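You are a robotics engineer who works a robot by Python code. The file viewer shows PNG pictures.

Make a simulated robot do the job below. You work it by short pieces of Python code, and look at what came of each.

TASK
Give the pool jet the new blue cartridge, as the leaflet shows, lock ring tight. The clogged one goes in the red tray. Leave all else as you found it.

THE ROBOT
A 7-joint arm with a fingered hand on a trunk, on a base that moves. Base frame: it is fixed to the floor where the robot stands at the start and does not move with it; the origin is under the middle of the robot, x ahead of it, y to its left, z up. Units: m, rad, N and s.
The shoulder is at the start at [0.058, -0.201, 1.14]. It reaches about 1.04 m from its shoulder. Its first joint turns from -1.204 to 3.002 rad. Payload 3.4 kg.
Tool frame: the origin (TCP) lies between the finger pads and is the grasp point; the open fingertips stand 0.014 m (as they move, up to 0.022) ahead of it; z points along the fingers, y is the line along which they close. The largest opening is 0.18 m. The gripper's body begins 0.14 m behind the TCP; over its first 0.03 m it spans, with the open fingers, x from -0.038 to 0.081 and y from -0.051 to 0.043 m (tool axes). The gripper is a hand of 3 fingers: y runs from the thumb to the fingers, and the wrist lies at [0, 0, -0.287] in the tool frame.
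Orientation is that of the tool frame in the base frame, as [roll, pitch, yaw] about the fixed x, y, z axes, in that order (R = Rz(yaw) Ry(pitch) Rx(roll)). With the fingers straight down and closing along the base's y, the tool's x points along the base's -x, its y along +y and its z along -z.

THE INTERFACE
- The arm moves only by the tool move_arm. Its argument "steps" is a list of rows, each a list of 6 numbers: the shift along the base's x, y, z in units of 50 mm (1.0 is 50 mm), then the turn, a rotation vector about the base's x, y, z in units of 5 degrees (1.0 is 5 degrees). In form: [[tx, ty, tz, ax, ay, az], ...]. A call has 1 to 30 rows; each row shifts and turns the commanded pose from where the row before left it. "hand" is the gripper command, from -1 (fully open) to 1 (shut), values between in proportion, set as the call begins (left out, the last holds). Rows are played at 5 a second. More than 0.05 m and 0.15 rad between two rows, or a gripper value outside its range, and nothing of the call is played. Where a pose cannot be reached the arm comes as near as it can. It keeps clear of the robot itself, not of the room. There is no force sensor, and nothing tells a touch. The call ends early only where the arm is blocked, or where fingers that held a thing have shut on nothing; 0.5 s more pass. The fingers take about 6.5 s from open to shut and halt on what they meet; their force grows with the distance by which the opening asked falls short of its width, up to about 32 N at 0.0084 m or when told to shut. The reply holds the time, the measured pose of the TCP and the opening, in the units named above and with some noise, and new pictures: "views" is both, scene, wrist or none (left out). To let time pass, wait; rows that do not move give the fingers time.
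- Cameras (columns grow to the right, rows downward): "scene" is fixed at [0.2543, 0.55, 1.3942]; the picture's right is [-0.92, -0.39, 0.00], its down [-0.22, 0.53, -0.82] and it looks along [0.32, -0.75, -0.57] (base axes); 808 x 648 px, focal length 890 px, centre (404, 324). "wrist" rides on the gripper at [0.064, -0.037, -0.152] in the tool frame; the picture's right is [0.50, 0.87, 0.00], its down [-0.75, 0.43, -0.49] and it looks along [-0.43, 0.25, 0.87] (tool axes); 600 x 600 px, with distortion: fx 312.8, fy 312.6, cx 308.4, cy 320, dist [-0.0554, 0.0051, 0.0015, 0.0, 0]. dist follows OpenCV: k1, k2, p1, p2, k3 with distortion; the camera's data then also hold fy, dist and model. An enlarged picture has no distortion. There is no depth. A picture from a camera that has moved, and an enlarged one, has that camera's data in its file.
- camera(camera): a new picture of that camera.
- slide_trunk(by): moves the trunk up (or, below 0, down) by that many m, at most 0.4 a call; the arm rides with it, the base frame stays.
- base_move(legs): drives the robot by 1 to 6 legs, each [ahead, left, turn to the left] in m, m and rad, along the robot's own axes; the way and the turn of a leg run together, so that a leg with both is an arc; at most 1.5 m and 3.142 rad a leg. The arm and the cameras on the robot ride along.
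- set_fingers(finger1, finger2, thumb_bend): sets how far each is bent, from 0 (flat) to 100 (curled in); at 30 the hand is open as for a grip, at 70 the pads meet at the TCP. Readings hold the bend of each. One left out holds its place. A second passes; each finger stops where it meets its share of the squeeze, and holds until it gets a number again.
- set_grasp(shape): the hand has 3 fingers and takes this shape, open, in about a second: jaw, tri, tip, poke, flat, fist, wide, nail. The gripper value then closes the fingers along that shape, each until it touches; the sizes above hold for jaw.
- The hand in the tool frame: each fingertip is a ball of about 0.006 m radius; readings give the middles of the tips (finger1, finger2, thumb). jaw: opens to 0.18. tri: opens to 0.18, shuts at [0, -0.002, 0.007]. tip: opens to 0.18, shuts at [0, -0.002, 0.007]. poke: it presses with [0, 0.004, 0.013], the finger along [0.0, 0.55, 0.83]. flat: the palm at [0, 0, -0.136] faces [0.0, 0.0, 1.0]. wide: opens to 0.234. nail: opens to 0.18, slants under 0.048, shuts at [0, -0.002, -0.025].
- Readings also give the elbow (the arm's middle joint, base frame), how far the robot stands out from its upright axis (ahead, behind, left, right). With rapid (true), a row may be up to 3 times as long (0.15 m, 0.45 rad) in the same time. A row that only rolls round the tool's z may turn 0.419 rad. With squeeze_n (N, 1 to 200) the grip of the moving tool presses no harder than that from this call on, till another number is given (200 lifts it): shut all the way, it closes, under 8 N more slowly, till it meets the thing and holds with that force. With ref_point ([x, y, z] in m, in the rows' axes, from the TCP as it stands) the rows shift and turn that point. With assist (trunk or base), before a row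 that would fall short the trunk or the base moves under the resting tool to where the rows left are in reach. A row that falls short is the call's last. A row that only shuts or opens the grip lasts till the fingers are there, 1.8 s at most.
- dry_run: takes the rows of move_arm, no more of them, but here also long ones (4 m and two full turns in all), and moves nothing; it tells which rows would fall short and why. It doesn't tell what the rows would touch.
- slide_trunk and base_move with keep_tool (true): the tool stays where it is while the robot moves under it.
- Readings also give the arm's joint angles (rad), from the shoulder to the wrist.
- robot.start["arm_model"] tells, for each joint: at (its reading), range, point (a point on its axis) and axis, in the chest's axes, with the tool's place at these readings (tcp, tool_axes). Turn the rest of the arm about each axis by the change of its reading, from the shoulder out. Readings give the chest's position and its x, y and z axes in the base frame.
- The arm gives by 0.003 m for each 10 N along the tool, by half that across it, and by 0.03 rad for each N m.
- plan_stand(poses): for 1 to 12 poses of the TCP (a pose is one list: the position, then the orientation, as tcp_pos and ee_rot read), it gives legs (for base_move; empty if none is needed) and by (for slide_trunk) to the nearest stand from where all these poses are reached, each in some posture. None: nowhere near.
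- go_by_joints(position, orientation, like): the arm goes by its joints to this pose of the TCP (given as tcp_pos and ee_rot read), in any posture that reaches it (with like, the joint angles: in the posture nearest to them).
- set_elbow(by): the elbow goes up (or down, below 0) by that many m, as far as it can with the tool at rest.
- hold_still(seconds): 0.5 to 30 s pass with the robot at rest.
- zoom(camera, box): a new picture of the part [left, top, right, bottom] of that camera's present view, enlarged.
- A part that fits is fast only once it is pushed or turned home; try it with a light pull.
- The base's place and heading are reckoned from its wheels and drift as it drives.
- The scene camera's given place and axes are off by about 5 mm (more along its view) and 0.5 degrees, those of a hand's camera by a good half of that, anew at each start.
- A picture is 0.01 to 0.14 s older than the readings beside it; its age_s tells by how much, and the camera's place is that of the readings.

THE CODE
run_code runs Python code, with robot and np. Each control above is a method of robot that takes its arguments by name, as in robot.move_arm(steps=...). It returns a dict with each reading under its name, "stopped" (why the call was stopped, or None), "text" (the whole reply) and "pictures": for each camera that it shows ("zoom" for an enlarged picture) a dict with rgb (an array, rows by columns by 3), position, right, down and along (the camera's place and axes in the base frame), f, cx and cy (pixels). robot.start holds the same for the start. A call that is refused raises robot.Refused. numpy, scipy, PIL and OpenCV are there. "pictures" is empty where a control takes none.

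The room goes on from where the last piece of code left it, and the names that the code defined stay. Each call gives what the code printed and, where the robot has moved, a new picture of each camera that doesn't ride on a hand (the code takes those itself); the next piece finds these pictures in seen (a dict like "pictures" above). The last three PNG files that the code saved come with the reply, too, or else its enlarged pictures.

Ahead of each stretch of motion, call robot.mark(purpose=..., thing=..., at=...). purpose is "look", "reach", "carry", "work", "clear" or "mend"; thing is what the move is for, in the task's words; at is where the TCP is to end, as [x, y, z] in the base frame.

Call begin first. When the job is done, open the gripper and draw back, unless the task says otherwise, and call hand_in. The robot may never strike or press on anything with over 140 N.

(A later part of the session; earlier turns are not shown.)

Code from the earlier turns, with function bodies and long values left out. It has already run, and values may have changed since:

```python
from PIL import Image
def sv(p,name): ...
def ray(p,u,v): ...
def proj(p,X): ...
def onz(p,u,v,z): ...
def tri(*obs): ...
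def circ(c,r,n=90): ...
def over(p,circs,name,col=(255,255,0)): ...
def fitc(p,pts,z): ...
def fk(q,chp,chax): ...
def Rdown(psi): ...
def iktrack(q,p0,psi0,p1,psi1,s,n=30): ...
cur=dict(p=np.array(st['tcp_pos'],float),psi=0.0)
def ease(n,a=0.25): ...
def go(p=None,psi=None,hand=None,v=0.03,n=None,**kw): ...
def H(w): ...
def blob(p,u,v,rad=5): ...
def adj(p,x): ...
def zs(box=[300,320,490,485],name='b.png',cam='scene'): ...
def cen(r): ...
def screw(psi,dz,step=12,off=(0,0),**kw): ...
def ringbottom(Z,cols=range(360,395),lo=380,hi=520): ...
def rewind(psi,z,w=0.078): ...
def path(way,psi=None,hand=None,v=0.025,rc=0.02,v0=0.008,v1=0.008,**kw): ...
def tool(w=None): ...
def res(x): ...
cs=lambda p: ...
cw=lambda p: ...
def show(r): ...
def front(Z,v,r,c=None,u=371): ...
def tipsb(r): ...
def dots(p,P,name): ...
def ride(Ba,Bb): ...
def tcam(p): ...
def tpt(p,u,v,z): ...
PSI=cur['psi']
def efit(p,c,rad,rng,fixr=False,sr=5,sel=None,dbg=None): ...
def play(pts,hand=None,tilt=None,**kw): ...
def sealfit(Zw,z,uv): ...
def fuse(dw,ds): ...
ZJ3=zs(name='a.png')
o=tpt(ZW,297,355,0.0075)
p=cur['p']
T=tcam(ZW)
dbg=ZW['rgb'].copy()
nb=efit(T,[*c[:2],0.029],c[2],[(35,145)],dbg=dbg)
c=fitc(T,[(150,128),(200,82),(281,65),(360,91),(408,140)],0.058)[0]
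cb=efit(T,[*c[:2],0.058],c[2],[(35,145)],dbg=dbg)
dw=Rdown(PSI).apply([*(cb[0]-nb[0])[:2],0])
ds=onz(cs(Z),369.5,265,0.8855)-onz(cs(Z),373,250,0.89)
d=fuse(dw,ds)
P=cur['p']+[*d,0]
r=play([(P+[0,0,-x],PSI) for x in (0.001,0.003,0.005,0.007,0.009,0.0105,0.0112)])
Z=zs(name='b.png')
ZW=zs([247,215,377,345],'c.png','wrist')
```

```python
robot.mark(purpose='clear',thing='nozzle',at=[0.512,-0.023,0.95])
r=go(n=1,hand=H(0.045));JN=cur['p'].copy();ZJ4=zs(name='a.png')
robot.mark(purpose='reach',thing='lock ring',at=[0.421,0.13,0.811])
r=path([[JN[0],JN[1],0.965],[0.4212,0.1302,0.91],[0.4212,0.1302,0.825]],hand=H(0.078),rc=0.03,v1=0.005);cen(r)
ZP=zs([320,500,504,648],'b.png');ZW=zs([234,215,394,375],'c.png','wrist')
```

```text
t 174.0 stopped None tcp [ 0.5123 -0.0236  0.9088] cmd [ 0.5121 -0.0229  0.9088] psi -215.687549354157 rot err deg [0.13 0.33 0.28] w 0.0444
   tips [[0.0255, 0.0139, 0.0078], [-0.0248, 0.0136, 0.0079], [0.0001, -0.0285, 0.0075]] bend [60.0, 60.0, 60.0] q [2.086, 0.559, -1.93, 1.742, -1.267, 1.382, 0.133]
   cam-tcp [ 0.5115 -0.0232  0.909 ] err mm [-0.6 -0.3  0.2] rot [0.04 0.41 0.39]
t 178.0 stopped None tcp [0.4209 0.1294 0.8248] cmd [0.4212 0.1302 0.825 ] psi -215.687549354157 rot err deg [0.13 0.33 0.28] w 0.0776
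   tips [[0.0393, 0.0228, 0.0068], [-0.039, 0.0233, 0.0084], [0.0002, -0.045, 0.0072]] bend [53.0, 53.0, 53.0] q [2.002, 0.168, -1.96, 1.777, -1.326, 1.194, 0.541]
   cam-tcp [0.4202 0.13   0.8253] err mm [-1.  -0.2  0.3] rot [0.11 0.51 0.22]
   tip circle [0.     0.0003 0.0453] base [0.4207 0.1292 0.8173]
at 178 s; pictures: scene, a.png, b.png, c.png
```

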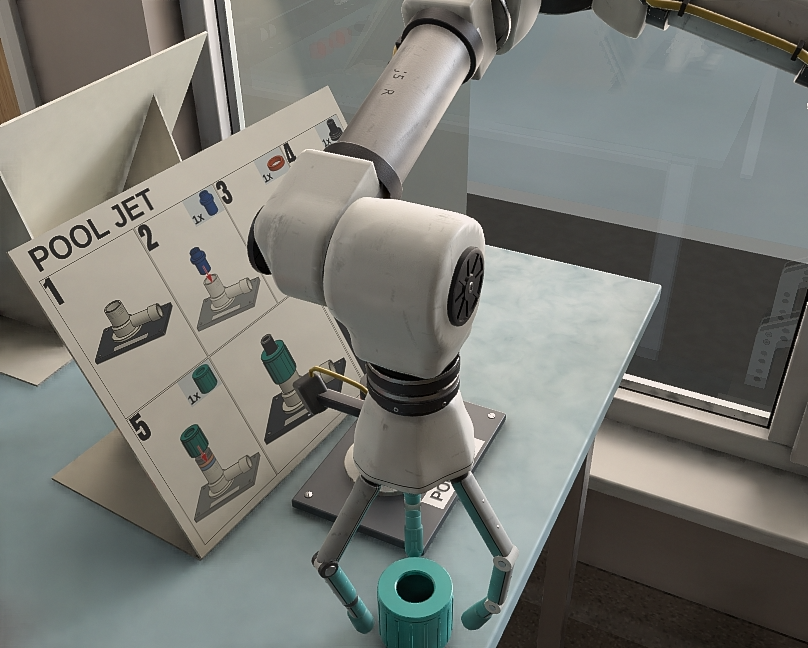

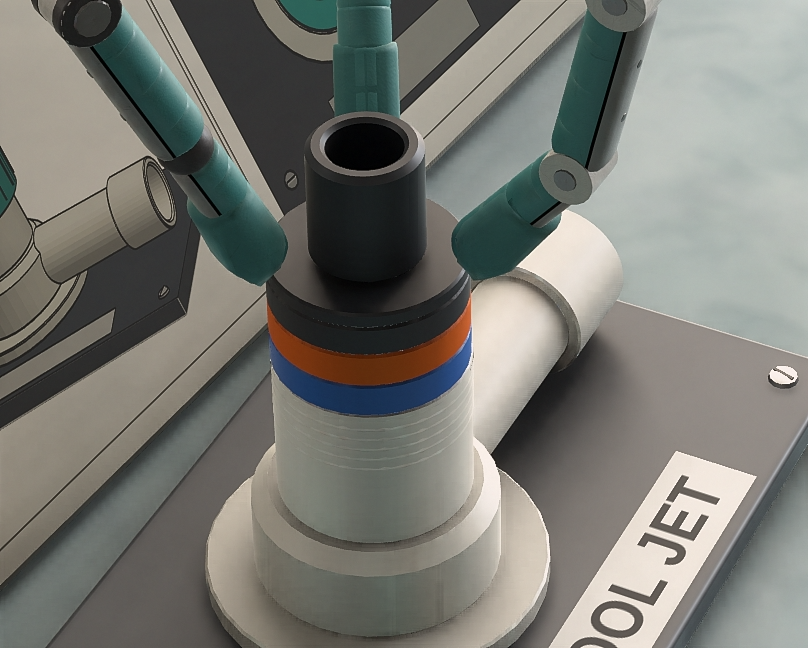

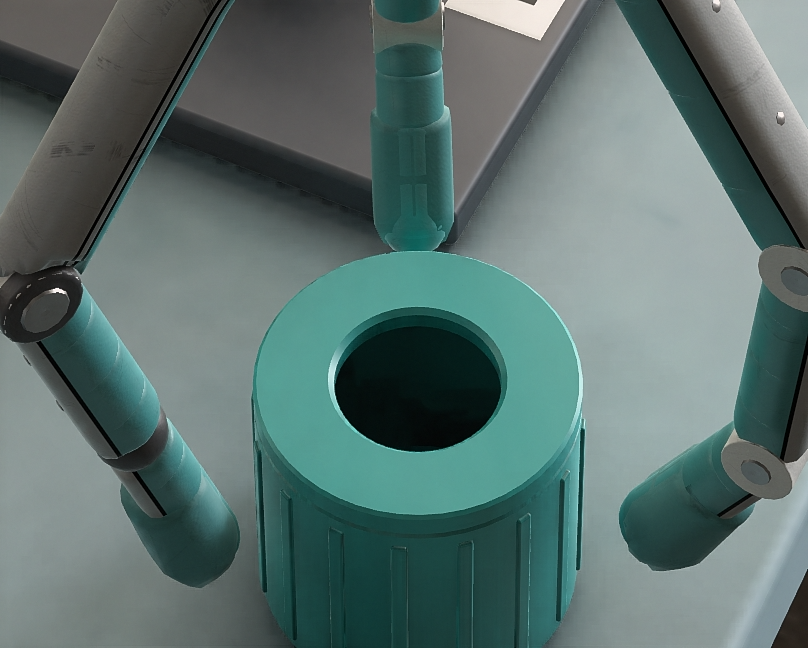

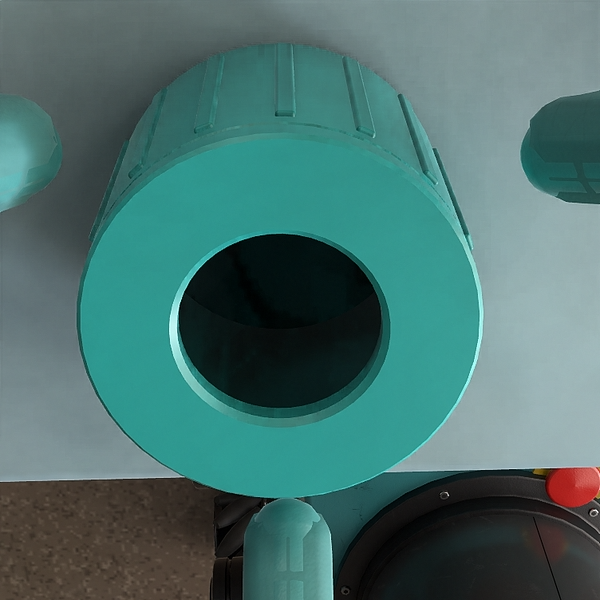

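```python
def ringfit(Zw,ztop,uv,dbg=None):
    T=tcam(Zw);t=efit(T,tpt(Zw,*uv,ztop),0.0156,[(0,360)],sr=5,dbg=dbg)
    b=efit(T,t[0]+[0,0,0.049],0.0292,[(45,135)],fixr=True,sr=10,dbg=dbg);return t,b
dbg=ZW['rgb'].copy();t,b=ringfit(ZW,-0.0045,(280,328),dbg);print(t,b);Image.fromarray(dbg).save('a.png')
d=Rdown(PSI).apply([t[0][0]+0.0005,t[0][1]-0.001,0]);print(d);assert np.linalg.norm(d)<0.005
r=go([0.4212+d[0],0.1302+d[1],0.811],v=0.006);ZWa=zs([234,215,394,375],'b.png','wrist')
r=go(n=1,hand=1,squeeze_n=9);cen(r);ZW=zs([234,215,394,375],'c.png','wrist')
```

```text
(array([-0.0008, -0.0016, -0.0045]), 0.01504, 0.15) (array([-0.0008, -0.0018,  0.0445]), 0.0292, 0.07)
[ 0.0012  0.0023 -0.    ]
t 178.9 stopped None tcp [0.4234 0.1313 0.8112] cmd [0.4224 0.1325 0.811 ] psi -215.687549354157 rot err deg [0.05 0.32 0.34] w 0.0776
   tips [[0.0393, 0.0228, 0.0068], [-0.039, 0.0233, 0.0084], [0.0002, -0.045, 0.0072]] bend [53.0, 53.0, 53.0] q [1.981, 0.155, -1.974, 1.765, -1.347, 1.18, 0.545]
   cam-tcp [0.4219 0.1317 0.8121] err mm [-0.5 -0.8  1.1] rot [0.02 0.44 0.31]
t 180.6 stopped None tcp [0.4233 0.1314 0.8108] cmd [0.4224 0.1325 0.811 ] psi -215.687549354157 rot err deg [0.05 0.32 0.34] w 0.0526
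   tips [[0.0283, 0.0159, 0.0069], [-0.0287, 0.0159, 0.0064], [0.0009, -0.031, 0.0057]] bend [58.0, 59.0, 58.0] q [1.979, 0.155, -1.974, 1.765, -1.347, 1.178, 0.545]
   cam-tcp [0.4219 0.1319 0.8117] err mm [-0.6 -0.6  0.7] rot [0.04 0.43 0.33]
   tip circle [-0.0002  0.0011  0.0321] base [0.4225 0.1306 0.8045]
at 181 s; pictures: scene, a.png, b.png, c.png
```

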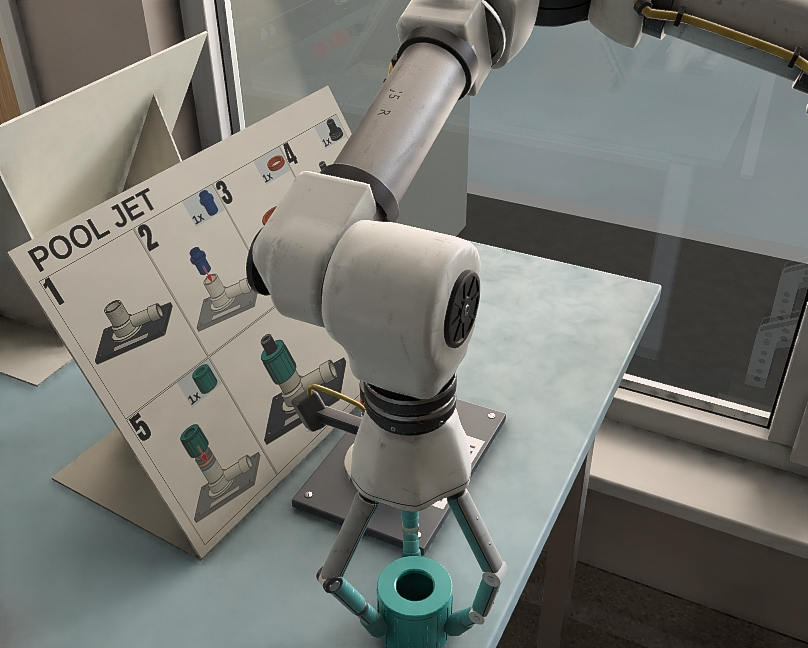

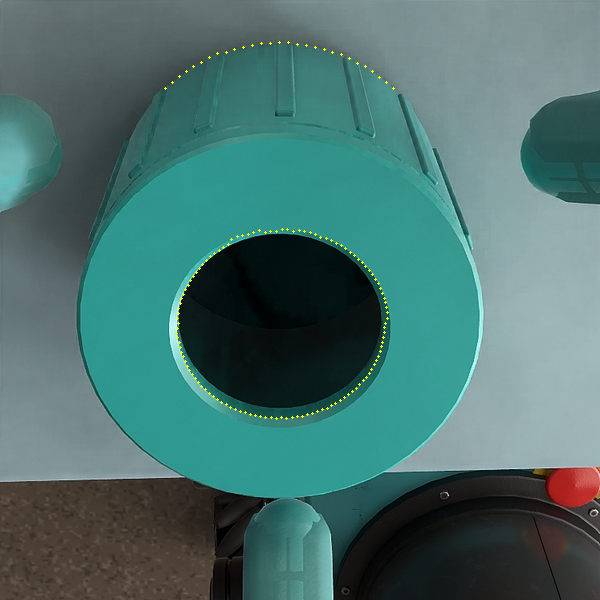

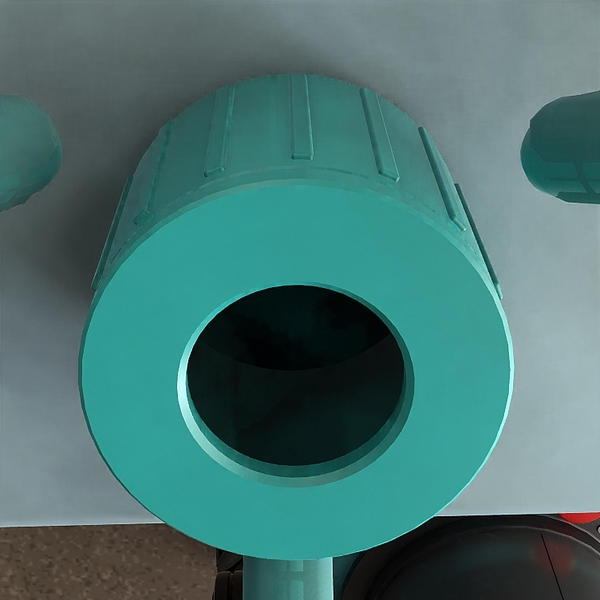

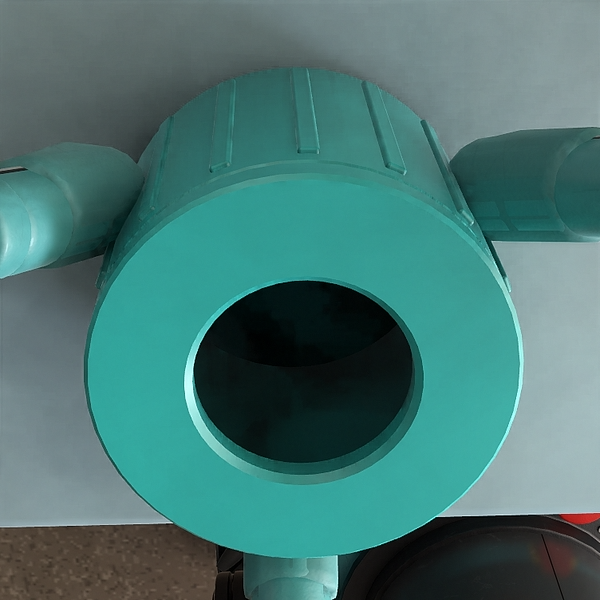

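```python
ZWR0=ZWa
robot.mark(purpose='carry',thing='lock ring',at=[0.5135,-0.02,0.886])
p=cur['p']
r=path([[p[0],p[1],0.95],[0.5135,-0.0198,0.985],[0.5135,-0.0198,0.965]],rc=0.04,v0=0.006,v1=0.008)
r=go([0.5135,-0.0198,0.929],hand=1,squeeze_n=200,v=0.008);cen(r)
Z=zs([280,280,500,485],'b.png');ZW=zs([234,195,394,375],'c.png','wrist')
```

```text
t 184.8 stopped None tcp [ 0.5151 -0.021   0.9652] cmd [ 0.5135 -0.0198  0.965 ] psi -215.687549354157 rot err deg [-0.18  0.2   0.28] w 0.0523
   tips [[0.0283, 0.0159, 0.0069], [-0.0283, 0.0147, 0.0067], [0.0, -0.0307, 0.0068]] bend [59.0, 59.0, 58.0] q [2.159, 0.55, -1.883, 1.702, -1.196, 1.471, 0.108]
   cam-tcp [ 0.5131 -0.0203  0.9656] err mm [-0.4 -0.5  0.6] rot [-0.14  0.24  0.3 ]
t 186.5 stopped None tcp [ 0.5143 -0.0212  0.9286] cmd [ 0.5135 -0.0198  0.929 ] psi -215.687549354157 rot err deg [-0.18  0.2   0.28] w 0.0518
   tips [[0.0269, 0.0167, 0.0071], [-0.027, 0.0152, 0.0066], [0.0001, -0.0286, 0.0061]] bend [59.0, 59.0, 58.0] q [2.108, 0.552, -1.902, 1.724, -1.246, 1.422, 0.127]
   cam-tcp [ 0.5138 -0.0202  0.9304] err mm [ 0.3 -0.4  1.4] rot [-0.16  0.37  0.27]
   tip circle [0.0003 0.0018 0.0304] base [ 0.5135 -0.0229  0.922 ]
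at 186 s; pictures: scene, b.png, c.png
```

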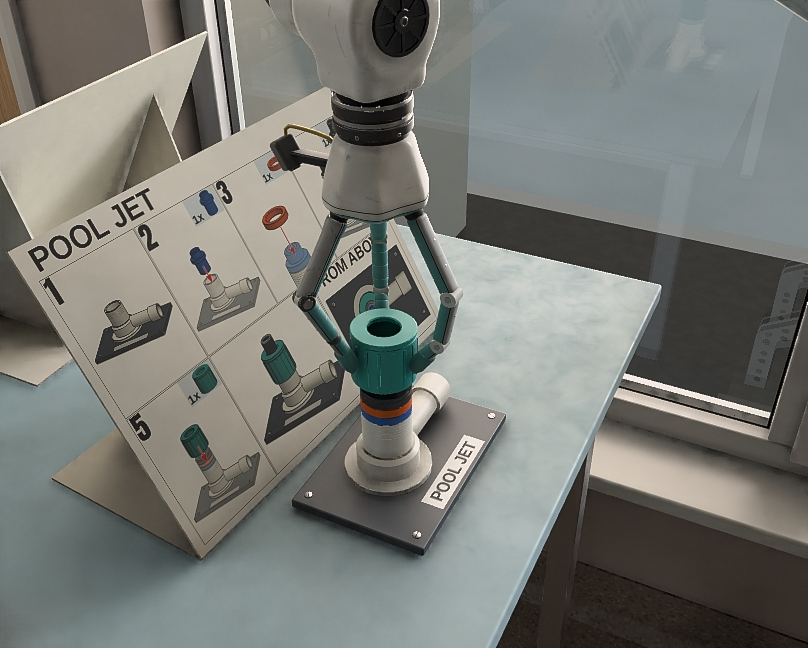

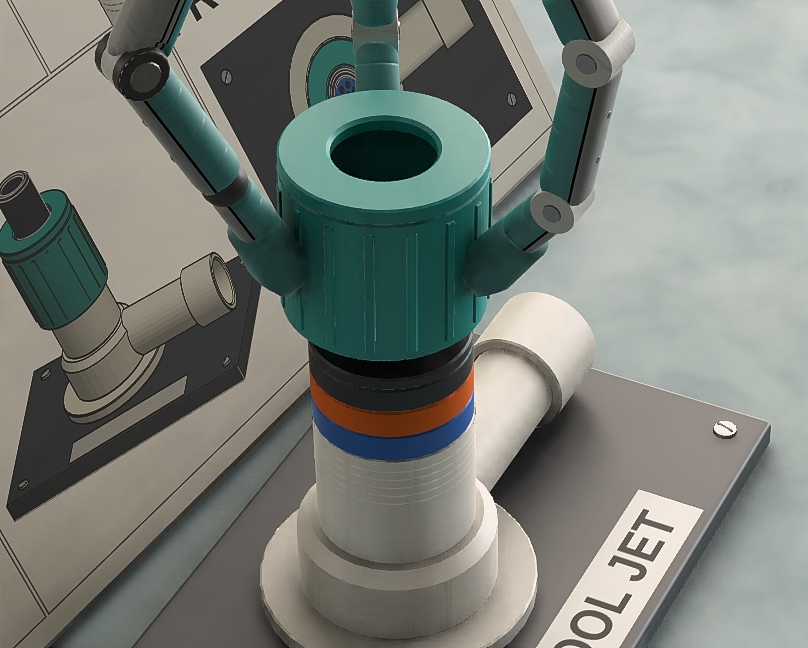

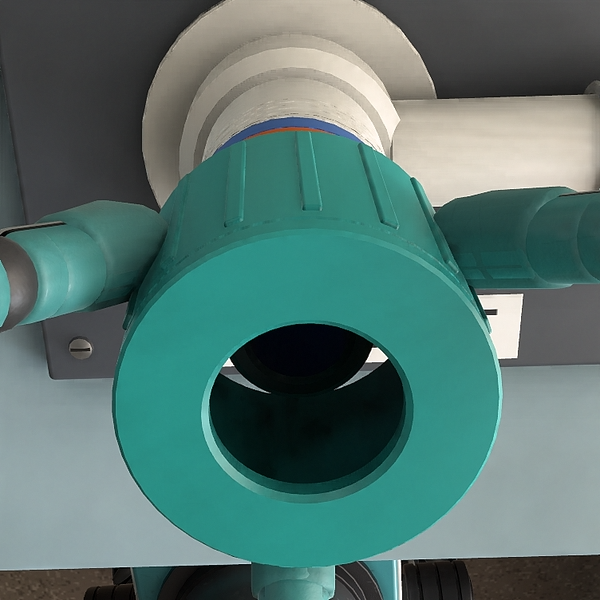

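```python
T=tcam(ZW);dbg=ZW['rgb'].copy()
def ring2(Zw,ztop,ptsT,ptsB,dbg=None):
    T=tcam(Zw);c=fitc(T,ptsT,ztop)[0];t=efit(T,[*c[:2],ztop],c[2],[(170,250),(290,370)],dbg=dbg)
    c=fitc(T,ptsB,ztop+0.048)[0];b=efit(T,[*c[:2],ztop+0.048],c[2],[(45,135)],dbg=dbg);b=efit(T,b[0],0.0292,[(45,135)],fixr=True,sr=6);return t,b
t,b=ring2(ZW,-0.018,[(112,400),(502,400),(170,515),(440,520),(307,568)],[(190,172),(240,138),(298,127),(360,140),(410,175)],dbg);print(t,b)
print('upright ref',ring2(ZWR0,-0.0175,[(79,375),(514,375),(140,502),(450,505),(297,560)],[(172,120),(230,84),(293,73),(360,87),(418,125)]))
c=fitc(T,[(232,138),(260,123),(293,117),(330,122),(358,137)],0.068)[0];cb=efit(T,[*c[:2],0.068],c[2],[(55,125)]);cb=efit(T,cb[0],0.0235,[(55,125)],fixr=True,sr=3,dbg=dbg);print('cart',cb)
c=fitc(T,[(142,130),(150,80),(185,27),(380,13),(420,55),(436,97)],0.134)[0];fl=efit(T,[*c[:2],0.134],c[2],[(15,55),(125,200)],dbg=dbg);print('foot',fl)
Image.fromarray(dbg).save('a.png')
dbg=Z['rgb'].copy()
c=fitc(cs(Z),[(286,318),(320,348),(385,361),(450,348),(484,315)],0.899)[0];sb=efit(cs(Z),[*c[:2],0.899],c[2],[(200,340)],dbg=dbg);print('scene bottom',sb)
c=fitc(cs(Z),[(277,152),(310,110),(385,90),(460,110),(492,152)],0.947)[0];stp=efit(cs(Z),[*c[:2],0.947],c[2],[(0,70),(110,180)],dbg=dbg);print('scene top',stp)
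Image.fromarray(dbg).save('b.png')
ax=onz(cs(ZJ3),369.5,265,0.8855);print('axis',ax)
dw=Rdown(PSI).apply([*(cb[0]-b[0])[:2],0]);print('shift',dw,ax-sb[0],fuse(dw,ax-sb[0]))
print('lean',fuse(Rdown(PSI).apply([*(t[0]-b[0])[:2],0]),stp[0]-sb[0]))
```

```text
(array([-0.0015,  0.0026, -0.018 ]), 0.02939, 0.05) (array([0.0018, 0.0006, 0.03  ]), 0.0292, 0.19)
upright ref ((array([-0.0024,  0.0015, -0.0175]), 0.02895, 0.11), (array([-0.0011,  0.0008,  0.0305]), 0.0292, 0.05))
cart (array([-0.0009,  0.0016,  0.068 ]), 0.0235, 0.06)
foot (array([-0.0004,  0.0017,  0.134 ]), 0.0419, 0.09)
scene bottom (array([ 0.5159, -0.0232,  0.899 ]), 0.02886, 0.16)
scene top (array([ 0.5173, -0.0265,  0.947 ]), 0.0291, 0.16)
axis [ 0.5133 -0.021   0.8855]
shift [-0.0028  0.0007  0.    ] [-0.0026  0.0022 -0.0135] [-0.0019  0.0007]
lean [-0.0001 -0.0001]
at 186 s; pictures: a.png, b.png
```

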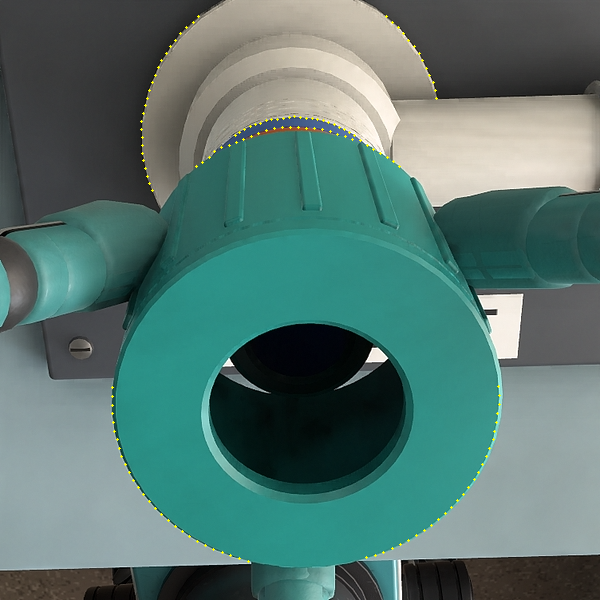

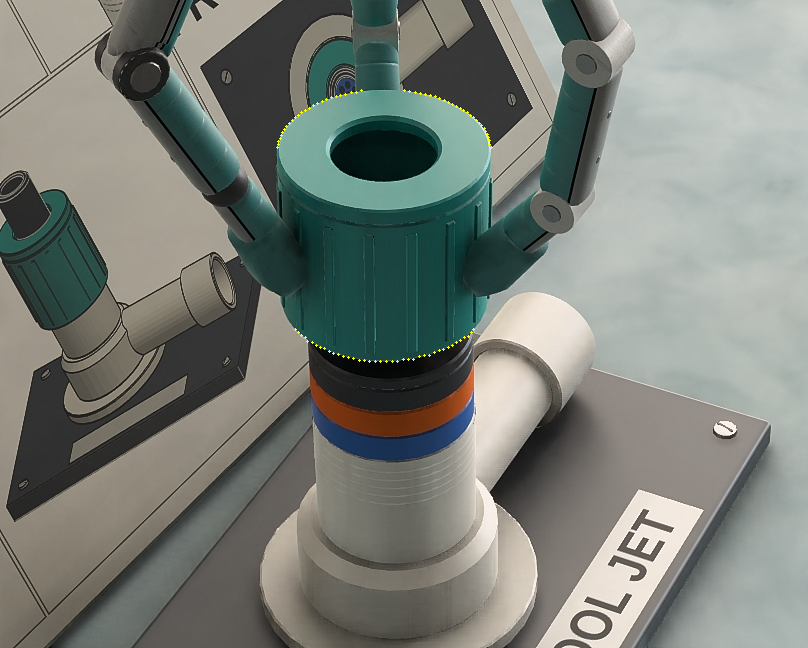

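```python
P=cur['p']+[-0.0018,0.0004,0]
r=play([(P+[0,0,-x],PSI) for x in (0.001,0.002,0.004,0.007,0.010,0.013,0.016)]);cen(r)
Z=zs([280,280,500,485],'b.png');ZW=zs([234,195,394,375],'c.png','wrist')
```

```text
t 188.4 stopped None tcp [ 0.5119 -0.0187  0.9136] cmd [ 0.5117 -0.0194  0.913 ] psi -215.687549354157 rot err deg [-0.18  0.2   0.28] w 0.0518
   tips [[0.0269, 0.0167, 0.0071], [-0.027, 0.0152, 0.0066], [0.0001, -0.0286, 0.0061]] bend [59.0, 59.0, 58.0] q [2.086, 0.55, -1.911, 1.737, -1.267, 1.401, 0.141]
   cam-tcp [ 0.5117 -0.0208  0.9142] err mm [ 0.  -1.4  1.2] rot [-0.16  0.37  0.35]
   tip circle [0.0003 0.0018 0.0304] base [ 0.5111 -0.0204  0.907 ]
at 188 s; pictures: scene, b.png, c.png
```

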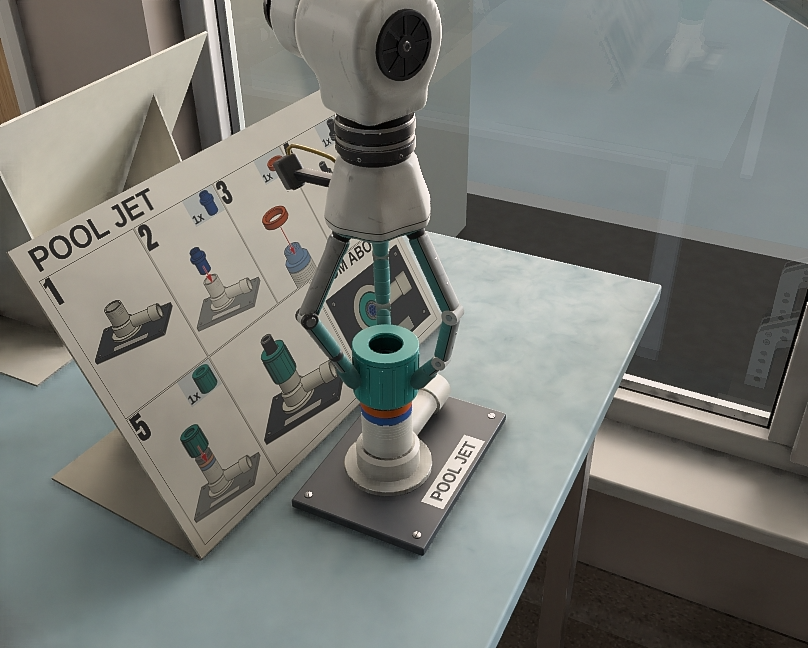

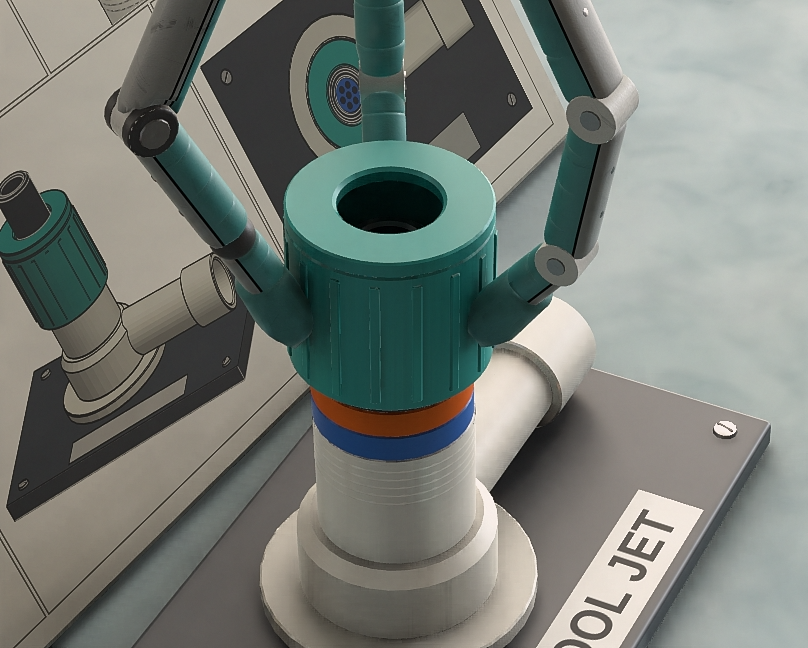

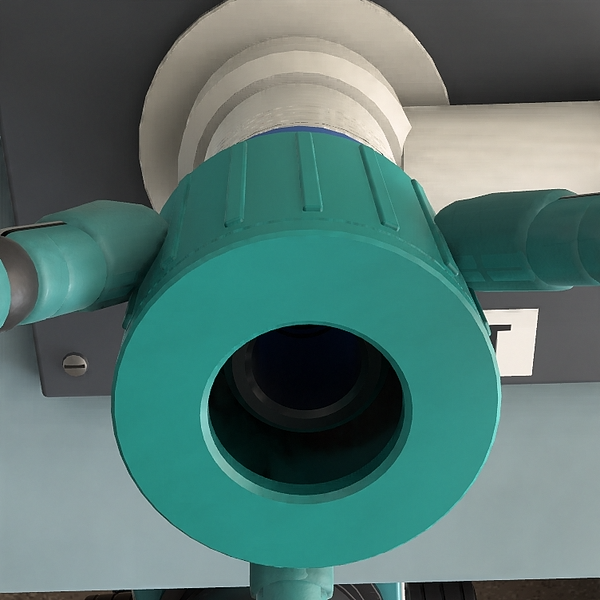

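```python
r=go(cur['p']+[-0.0003,-0.0008,-0.026],v=0.004);cen(r)
Z=zs(name='b.png');print(ringbottom(Z));ZW=zs([244,225,384,375],'c.png','wrist')
```

```text
t 190.5 stopped None tcp [ 0.5133 -0.0209  0.8874] cmd [ 0.5114 -0.0202  0.887 ] psi -215.687549354157 rot err deg [-0.18  0.2   0.28] w 0.0518
   tips [[0.0276, 0.017, 0.007], [-0.027, 0.0152, 0.0066], [0.0001, -0.0286, 0.0061]] bend [59.0, 59.0, 58.0] q [2.068, 0.546, -1.948, 1.749, -1.292, 1.353, 0.15]
   cam-tcp [ 0.5107 -0.0204  0.8885] err mm [-0.7 -0.2  1.5] rot [-0.12  0.3   0.29]
   tip circle [0.0008 0.0021 0.0307] base [ 0.5127 -0.0231  0.8808]
438.41099038863354
at 190 s; pictures: scene, b.png, c.png
```

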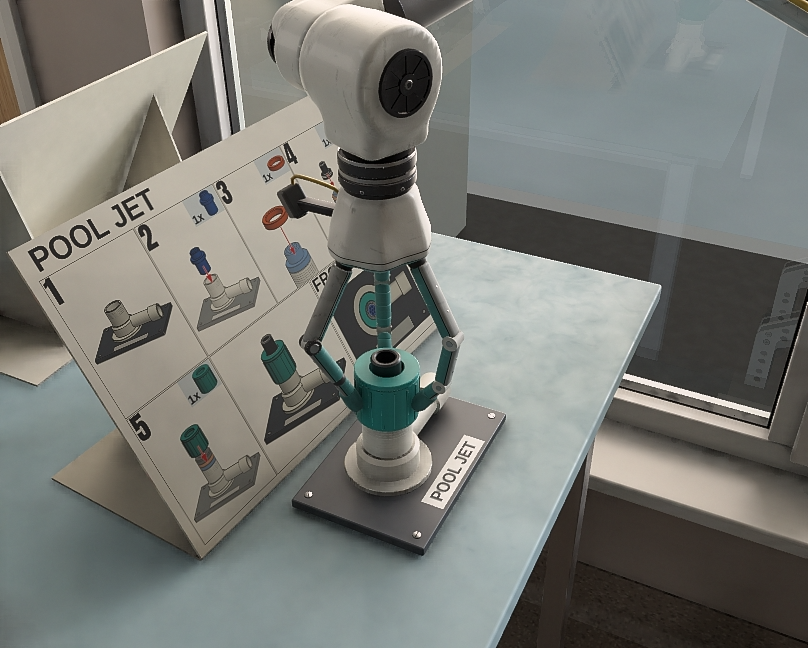

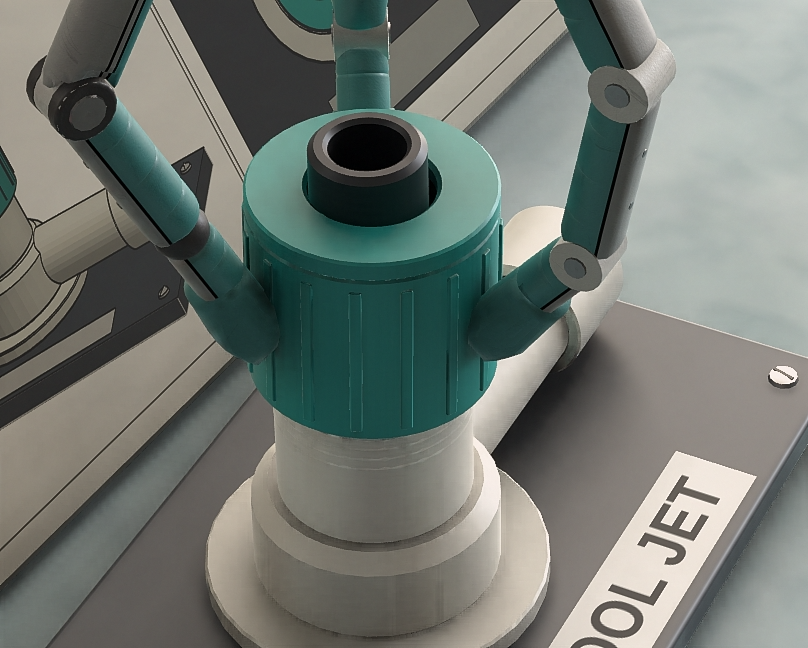

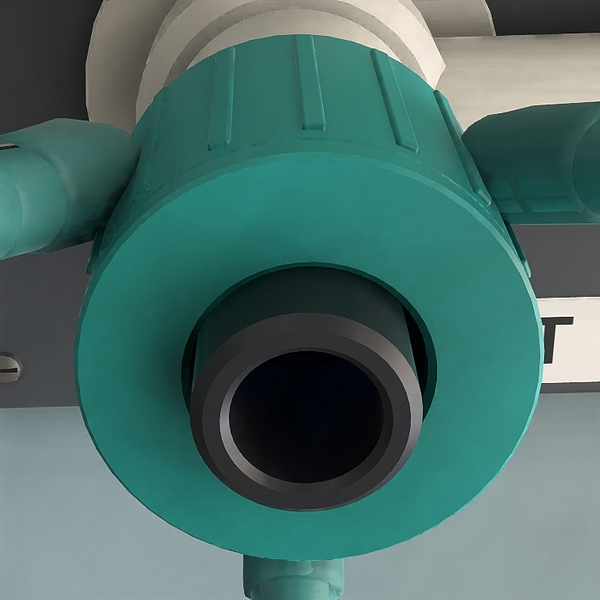

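```python
robot.mark(purpose='work',thing='lock ring',at=[0.512,-0.022,0.876])
r=go(cur['p']+[0.001,0.0002,-0.0055],n=4);cen(r)
Z=zs(name='b.png');print(ringbottom(Z));ZW=zs([244,225,384,375],'c.png','wrist')
```

```text
t 191.3 stopped None tcp [ 0.5138 -0.0201  0.8824] cmd [ 0.5124 -0.02    0.8815] psi -215.687549354157 rot err deg [-0.21  0.36  0.28] w 0.0518
   tips [[0.0288, 0.0159, 0.007], [-0.0267, 0.0166, 0.0066], [0.0001, -0.0286, 0.0061]] bend [59.0, 59.0, 58.0] q [2.061, 0.545, -1.95, 1.747, -1.297, 1.349, 0.15]
   cam-tcp [ 0.5117 -0.0216  0.8841] err mm [-0.7 -1.6  2.6] rot [-0.19  0.42  0.3 ]
   tip circle [0.0009 0.0024 0.031 ] base [ 0.5131 -0.0226  0.8758]
450.7854291417166
at 191 s; pictures: scene, b.png, c.png
```

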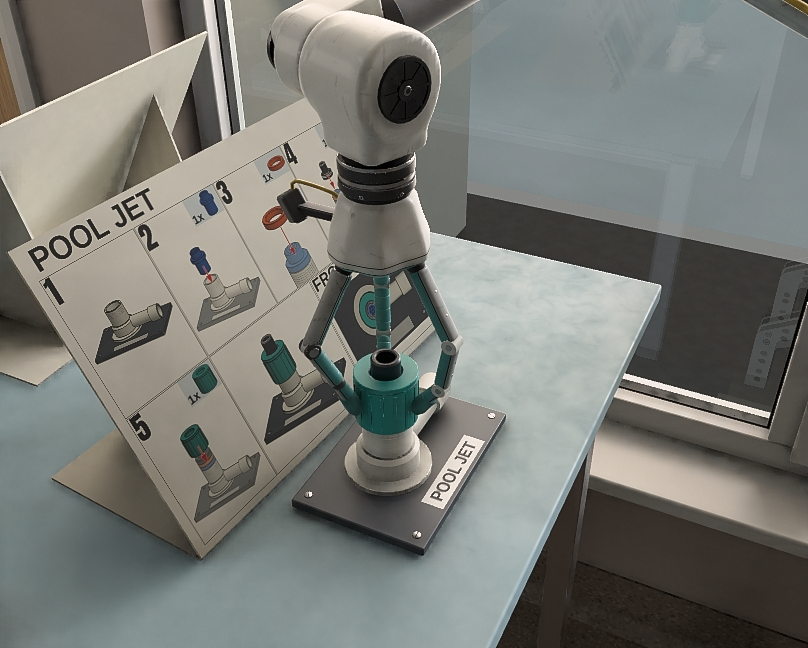

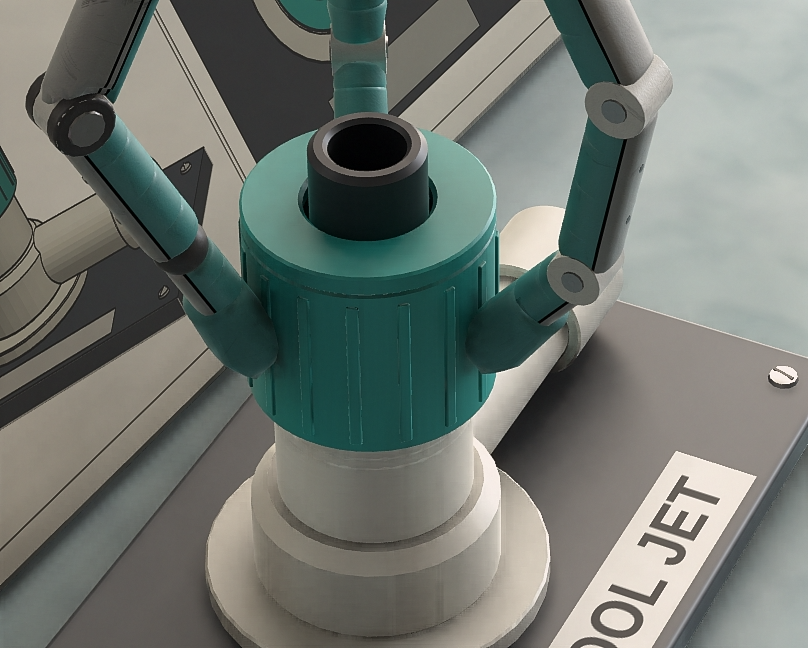

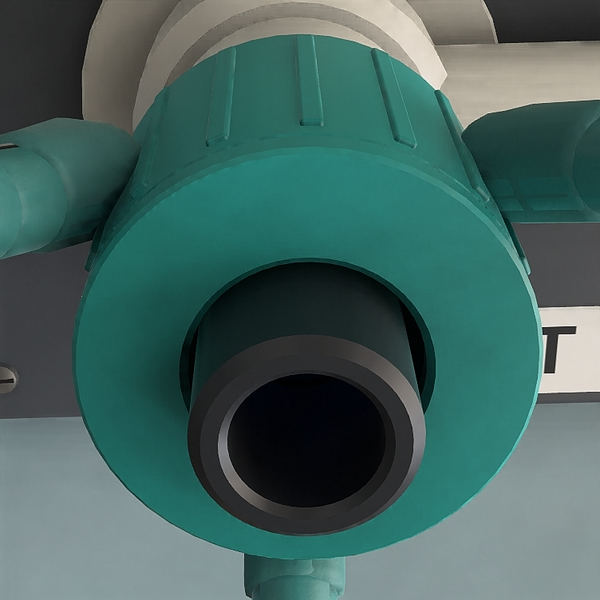

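```python
J=np.array([0.5116,-0.0220])
r=screw(-370,-0.0013,step=8.4,off=(0.0003,0.0022));cen(r);print(r["joints allow a turn about the tool's z of"])
Z=zs(name='b.png');print(ringbottom(Z));ZW=zs([244,225,384,375],'c.png','wrist')
```

```text
t 196.1 stopped None tcp [ 0.5111 -0.024   0.8821] cmd [ 0.5115 -0.0242  0.8802] psi -370.0 rot err deg [ 0.28 -0.28 -0.12] w 0.0517
   tips [[0.0269, 0.0165, 0.0067], [-0.027, 0.0159, 0.007], [0.0001, -0.0286, 0.0061]] bend [59.0, 59.0, 58.0] q [2.25, 0.482, -2.22, 1.775, -1.138, 1.141, 2.775]
   cam-tcp [ 0.5122 -0.0242  0.8819] err mm [0.7 0.1 1.7] rot [ 0.33 -0.25 -0.05]
   tip circle [0.0001 0.0019 0.0305] base [ 0.5114 -0.0221  0.8755]
[0.349, -5.76]
455.2273469387755
at 196 s; pictures: scene, b.png, c.png
```

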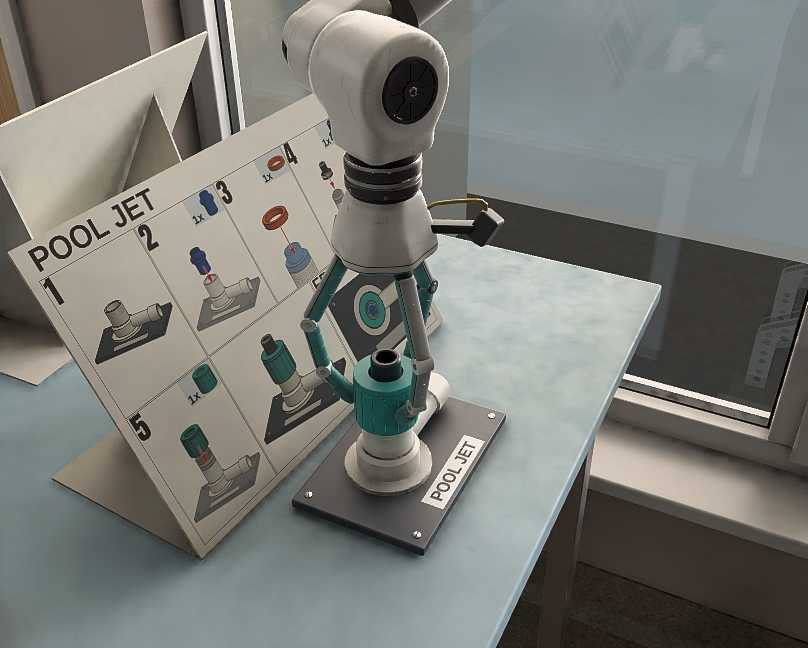

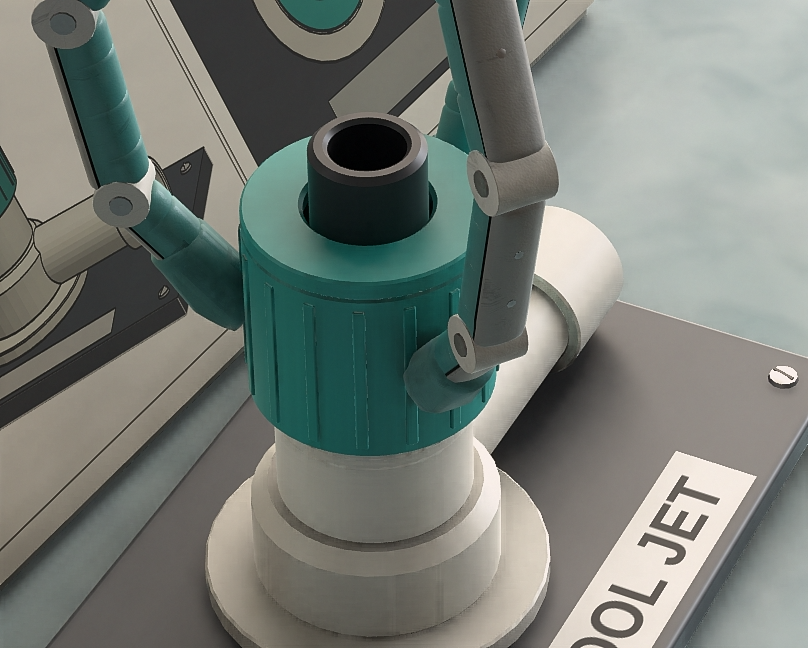

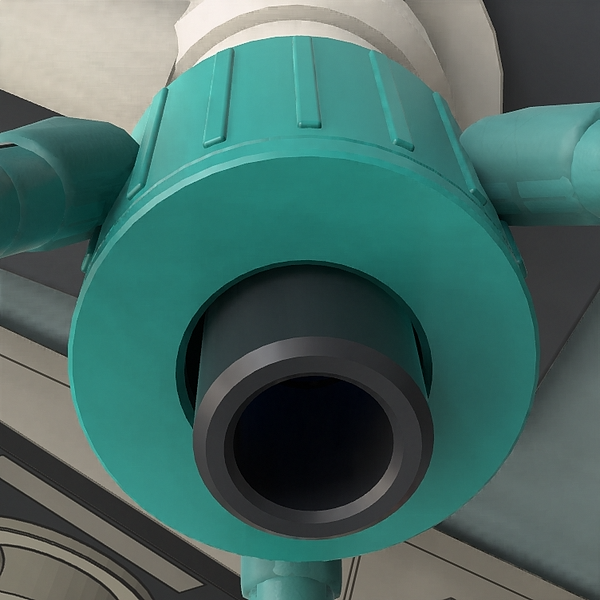

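```python
for z in (0.8815,0.8788):
    h0=ringbottom(Z)
    r=rewind(-45,z)
    r=go(n=1,hand=1);cen(r)
    r=screw(-215,-0.0014,step=8.4,off=(0,0.0022))
    r=screw(-370,-0.0013,step=8.4,off=(0,0.0022));cen(r)
    Z=zs(name='b.png');h=ringbottom(Z);print('ring',h0,h)
    if not 8<h-h0<10: break
ZW=zs([244,225,384,375],'c.png','wrist')
```

```text
t 201.2 stopped None tcp [ 0.5124 -0.0218  0.8809] cmd [ 0.5116 -0.022   0.8815] psi -45.0 rot err deg [0.19 0.14 0.05] w 0.078
   tips [[0.0392, 0.0222, 0.0074], [-0.0407, 0.0222, 0.0067], [-0.0003, -0.0448, 0.0071]] bend [53.0, 53.0, 53.0] q [1.908, 0.585, -1.756, 1.749, -1.414, 1.475, -2.798]
   cam-tcp [ 0.5117 -0.022   0.8808] err mm [ 0.1  0.  -0.7] rot [0.17 0.06 0.22]
t 202.9 stopped None tcp [ 0.5115 -0.0225  0.8818] cmd [ 0.5116 -0.022   0.8815] psi -45.0 rot err deg [0.06 0.19 0.16] w 0.0522
   tips [[0.0262, 0.0159, 0.006], [-0.0268, 0.0161, 0.007], [0.0, -0.0304, 0.0054]] bend [59.0, 59.0, 58.0] q [1.908, 0.585, -1.756, 1.752, -1.415, 1.473, -2.794]
   cam-tcp [ 0.5109 -0.0231  0.8818] err mm [-0.7 -1.1  0.3] rot [0.19 0.12 0.12]
   tip circle [-0.0004  0.0004  0.0308] base [ 0.512  -0.0225  0.8757]
t 207.9 stopped None tcp [ 0.5143 -0.0217  0.8792] cmd [ 0.5129 -0.0202  0.8801] psi -215.0 rot err deg [-0.37  0.33  0.34] w 0.0522
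   tips [[0.0262, 0.0159, 0.006], [-0.0268, 0.0161, 0.007], [0.0, -0.0304, 0.0054]] bend [59.0, 59.0, 58.0] q [2.037, 0.545, -1.941, 1.742, -1.316, 1.353, 0.14]
   cam-tcp [ 0.5122 -0.0233  0.8808] err mm [-0.7 -3.1  0.7] rot [-0.36  0.39  0.24]
t 212.6 stopped None tcp [ 0.5111 -0.0248  0.8775] cmd [ 0.5112 -0.0242  0.8788] psi -370.0 rot err deg [ 0.33  0.   -0.06] w 0.0522
   tips [[0.0262, 0.0159, 0.006], [-0.0268, 0.0161, 0.007], [0.0, -0.0304, 0.0054]] bend [59.0, 59.0, 58.0] q [2.232, 0.482, -2.211, 1.77, -1.147, 1.148, 2.78]
   cam-tcp [ 0.5105 -0.0226  0.8787] err mm [-0.7  1.6 -0.1] rot [ 0.24  0.21 -0.11]
   tip circle [-0.0004  0.0004  0.0308] base [ 0.5115 -0.0245  0.8714]
ring 455.2273469387755 464.1734871571615
t 217.8 stopped None tcp [ 0.5125 -0.0215  0.8776] cmd [ 0.5116 -0.022   0.8788] psi -45.0 rot err deg [0.06 0.19 0.22] w 0.0787
   tips [[0.0408, 0.023, 0.0067], [-0.0385, 0.0234, 0.0072], [-0.0002, -0.0447, 0.0074]] bend [52.0, 53.0, 52.0] q [1.906, 0.586, -1.761, 1.752, -1.417, 1.466, -2.798]
   cam-tcp [ 0.511  -0.0235  0.8793] err mm [-0.6 -1.5  0.5] rot [0.14 0.16 0.24]
t 219.6 stopped None tcp [ 0.5114 -0.0224  0.8774] cmd [ 0.5116 -0.022   0.8788] psi -45.0 rot err deg [0.14 0.19 0.1 ] w 0.0532
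   tips [[0.0267, 0.0158, 0.0061], [-0.0265, 0.0164, 0.0059], [0.0, -0.0307, 0.0058]] bend [59.0, 59.0, 58.0] q [1.906, 0.586, -1.763, 1.754, -1.419, 1.466, -2.794]
   cam-tcp [ 0.511  -0.0235  0.8777] err mm [-0.6 -1.5 -1.1] rot [0.15 0.12 0.08]
   tip circle [-0.0001  0.0003  0.031 ] base [ 0.5116 -0.0223  0.8715]
t 224.6 stopped None tcp [ 0.5136 -0.0219  0.8763] cmd [ 0.5129 -0.0202  0.8774] psi -215.0 rot err deg [-0.2   0.07  0.39] w 0.0532
   tips [[0.0267, 0.0158, 0.0061], [-0.0265, 0.0164, 0.0059], [0.0001, -0.0288, 0.0047]] bend [59.0, 59.0, 58.0] q [2.025, 0.548, -1.929, 1.749, -1.332, 1.354, 0.148]
   cam-tcp [ 0.5123 -0.0205  0.8764] err mm [-0.5 -0.3 -1. ] rot [-0.28  0.04  0.31]
t 229.4 stopped None tcp [ 0.5111 -0.0245  0.8748] cmd [ 0.5112 -0.0242  0.8761] psi -370.0 rot err deg [ 0.2  -0.04  0.23] w 0.053
   tips [[0.027, 0.0171, 0.0073], [-0.0265, 0.0164, 0.0059], [0.0001, -0.0288, 0.0047]] bend [59.0, 59.0, 58.0] q [2.232, 0.482, -2.215, 1.775, -1.154, 1.141, 2.779]
   cam-tcp [ 0.5119 -0.0233  0.8751] err mm [ 0.7  0.8 -1. ] rot [ 0.11 -0.02  0.28]
   tip circle [0.0004 0.0018 0.0306] base [ 0.511  -0.0226  0.8688]
ring 464.1734871571615 472.9791666666667
at 229 s; pictures: scene, b.png, c.png
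```

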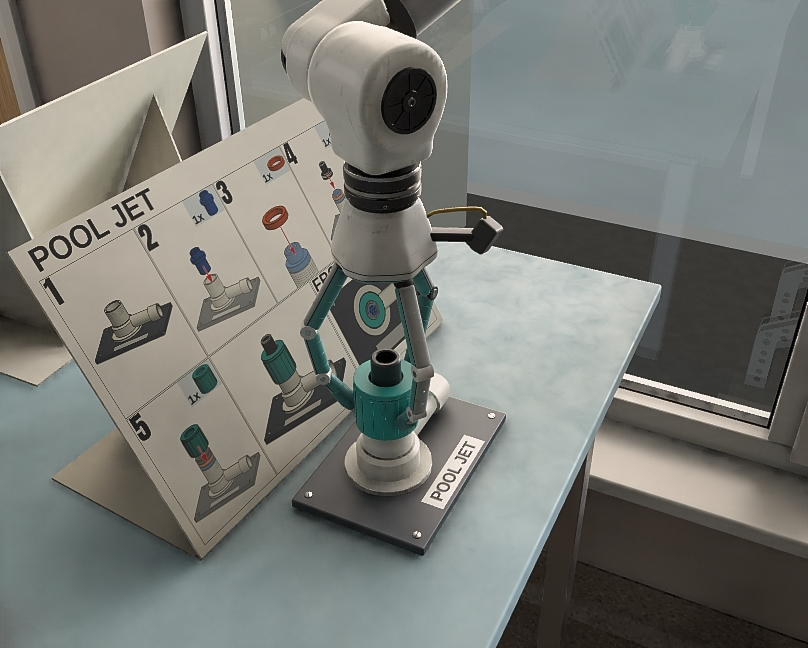

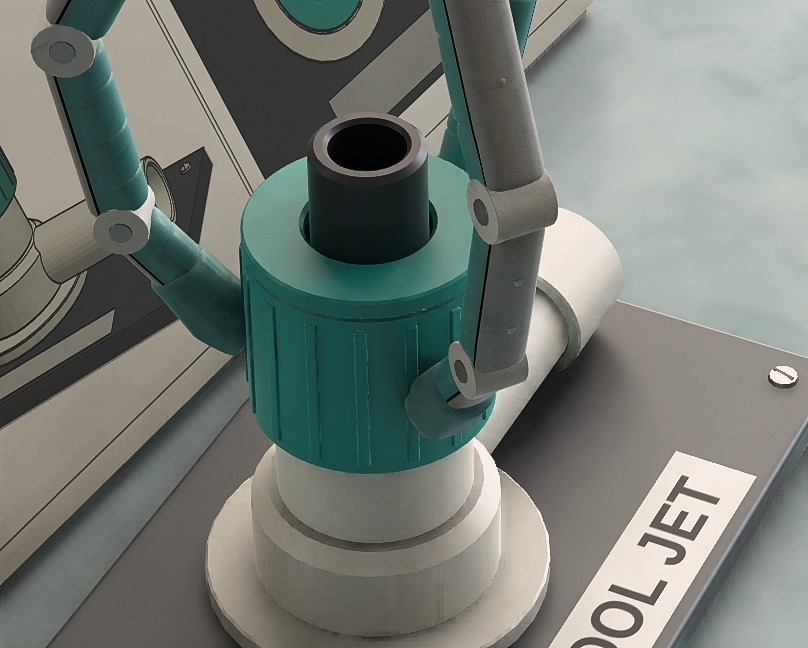

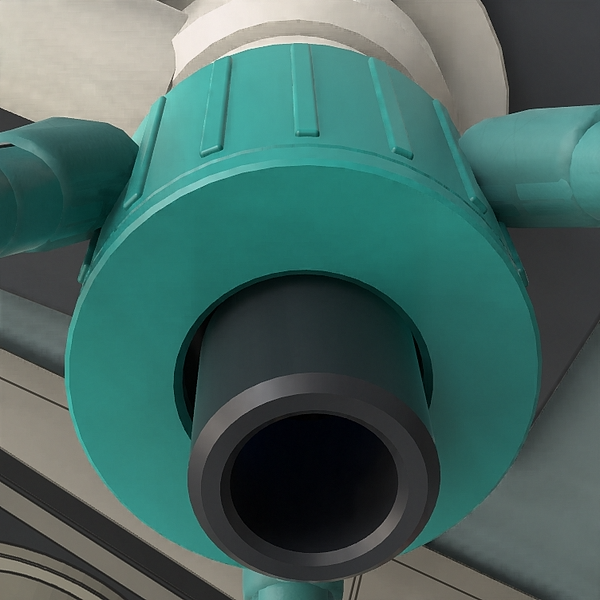

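```python
r=rewind(-45,0.8772)
r=go(n=1,hand=1);cen(r);ZWt0=zs([244,225,384,375],'a.png','wrist')
r=screw(-180,-0.0011,step=8.4,off=(0,0.0015))
r=screw(-305,-0.001,step=8.4,off=(0,0.0015));cen(r)
Zt1=zs(name='b.png');print(ringbottom(Zt1));ZWt1=zs([244,225,384,375],'c.png','wrist')
```

```text
t 234.5 stopped None tcp [ 0.5124 -0.0238  0.8756] cmd [ 0.5116 -0.022   0.8772] psi -45.0 rot err deg [0.19 0.06 0.16] w 0.0778
   tips [[0.039, 0.0233, 0.007], [-0.0385, 0.0237, 0.0068], [0.001, -0.0444, 0.0066]] bend [53.0, 53.0, 53.0] q [1.899, 0.586, -1.758, 1.754, -1.426, 1.466, -2.796]
   cam-tcp [ 0.511  -0.0236  0.8766] err mm [-0.6 -1.6 -0.6] rot [ 0.04 -0.04  0.19]
t 236.4 stopped None tcp [ 0.5113 -0.0231  0.874 ] cmd [ 0.5116 -0.022   0.8772] psi -45.0 rot err deg [ 0.19 -0.1   0.16] w 0.0527
   tips [[0.0276, 0.0167, 0.0061], [-0.0272, 0.0163, 0.0068], [-0.0005, -0.0302, 0.0056]] bend [59.0, 59.0, 58.0] q [1.897, 0.588, -1.759, 1.758, -1.429, 1.464, -2.793]
   cam-tcp [ 0.5103 -0.0246  0.8748] err mm [-1.3 -2.6 -2.4] rot [ 0.06 -0.09  0.17]
   tip circle [0.0003 0.0012 0.0314] base [ 0.5119 -0.022   0.8678]
t 240.6 stopped None tcp [ 0.5124 -0.0198  0.8743] cmd [ 0.5116 -0.0205  0.8761] psi -180.0 rot err deg [-0.04  0.34  0.52] w 0.0527
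   tips [[0.0273, 0.0173, 0.0072], [-0.0275, 0.0181, 0.0073], [0.0002, -0.0293, 0.0063]] bend [59.0, 59.0, 58.0] q [1.993, 0.559, -1.887, 1.747, -1.353, 1.381, -0.463]
   cam-tcp [ 0.5104 -0.0205  0.8738] err mm [-1.2  0.  -2.3] rot [-0.05  0.36  0.48]
t 244.4 stopped None tcp [ 0.5152 -0.0243  0.8721] cmd [ 0.5128 -0.0229  0.8751] psi -305.0 rot err deg [0.42 0.1  1.01] w 0.0529
   tips [[0.0288, 0.0164, 0.0071], [-0.0255, 0.0186, 0.0065], [0.0002, -0.0293, 0.0063]] bend [58.0, 59.0, 58.0] q [2.117, 0.532, -2.059, 1.756, -1.253, 1.253, 1.669]
   cam-tcp [ 0.5139 -0.0235  0.8736] err mm [ 1.1 -0.7 -1.5] rot [0.34 0.12 1.05]
   tip circle [0.001  0.002  0.0313] base [ 0.513  -0.024   0.8655]
480.04605263157896
at 244 s; pictures: scene, a.png, b.png, c.png
```

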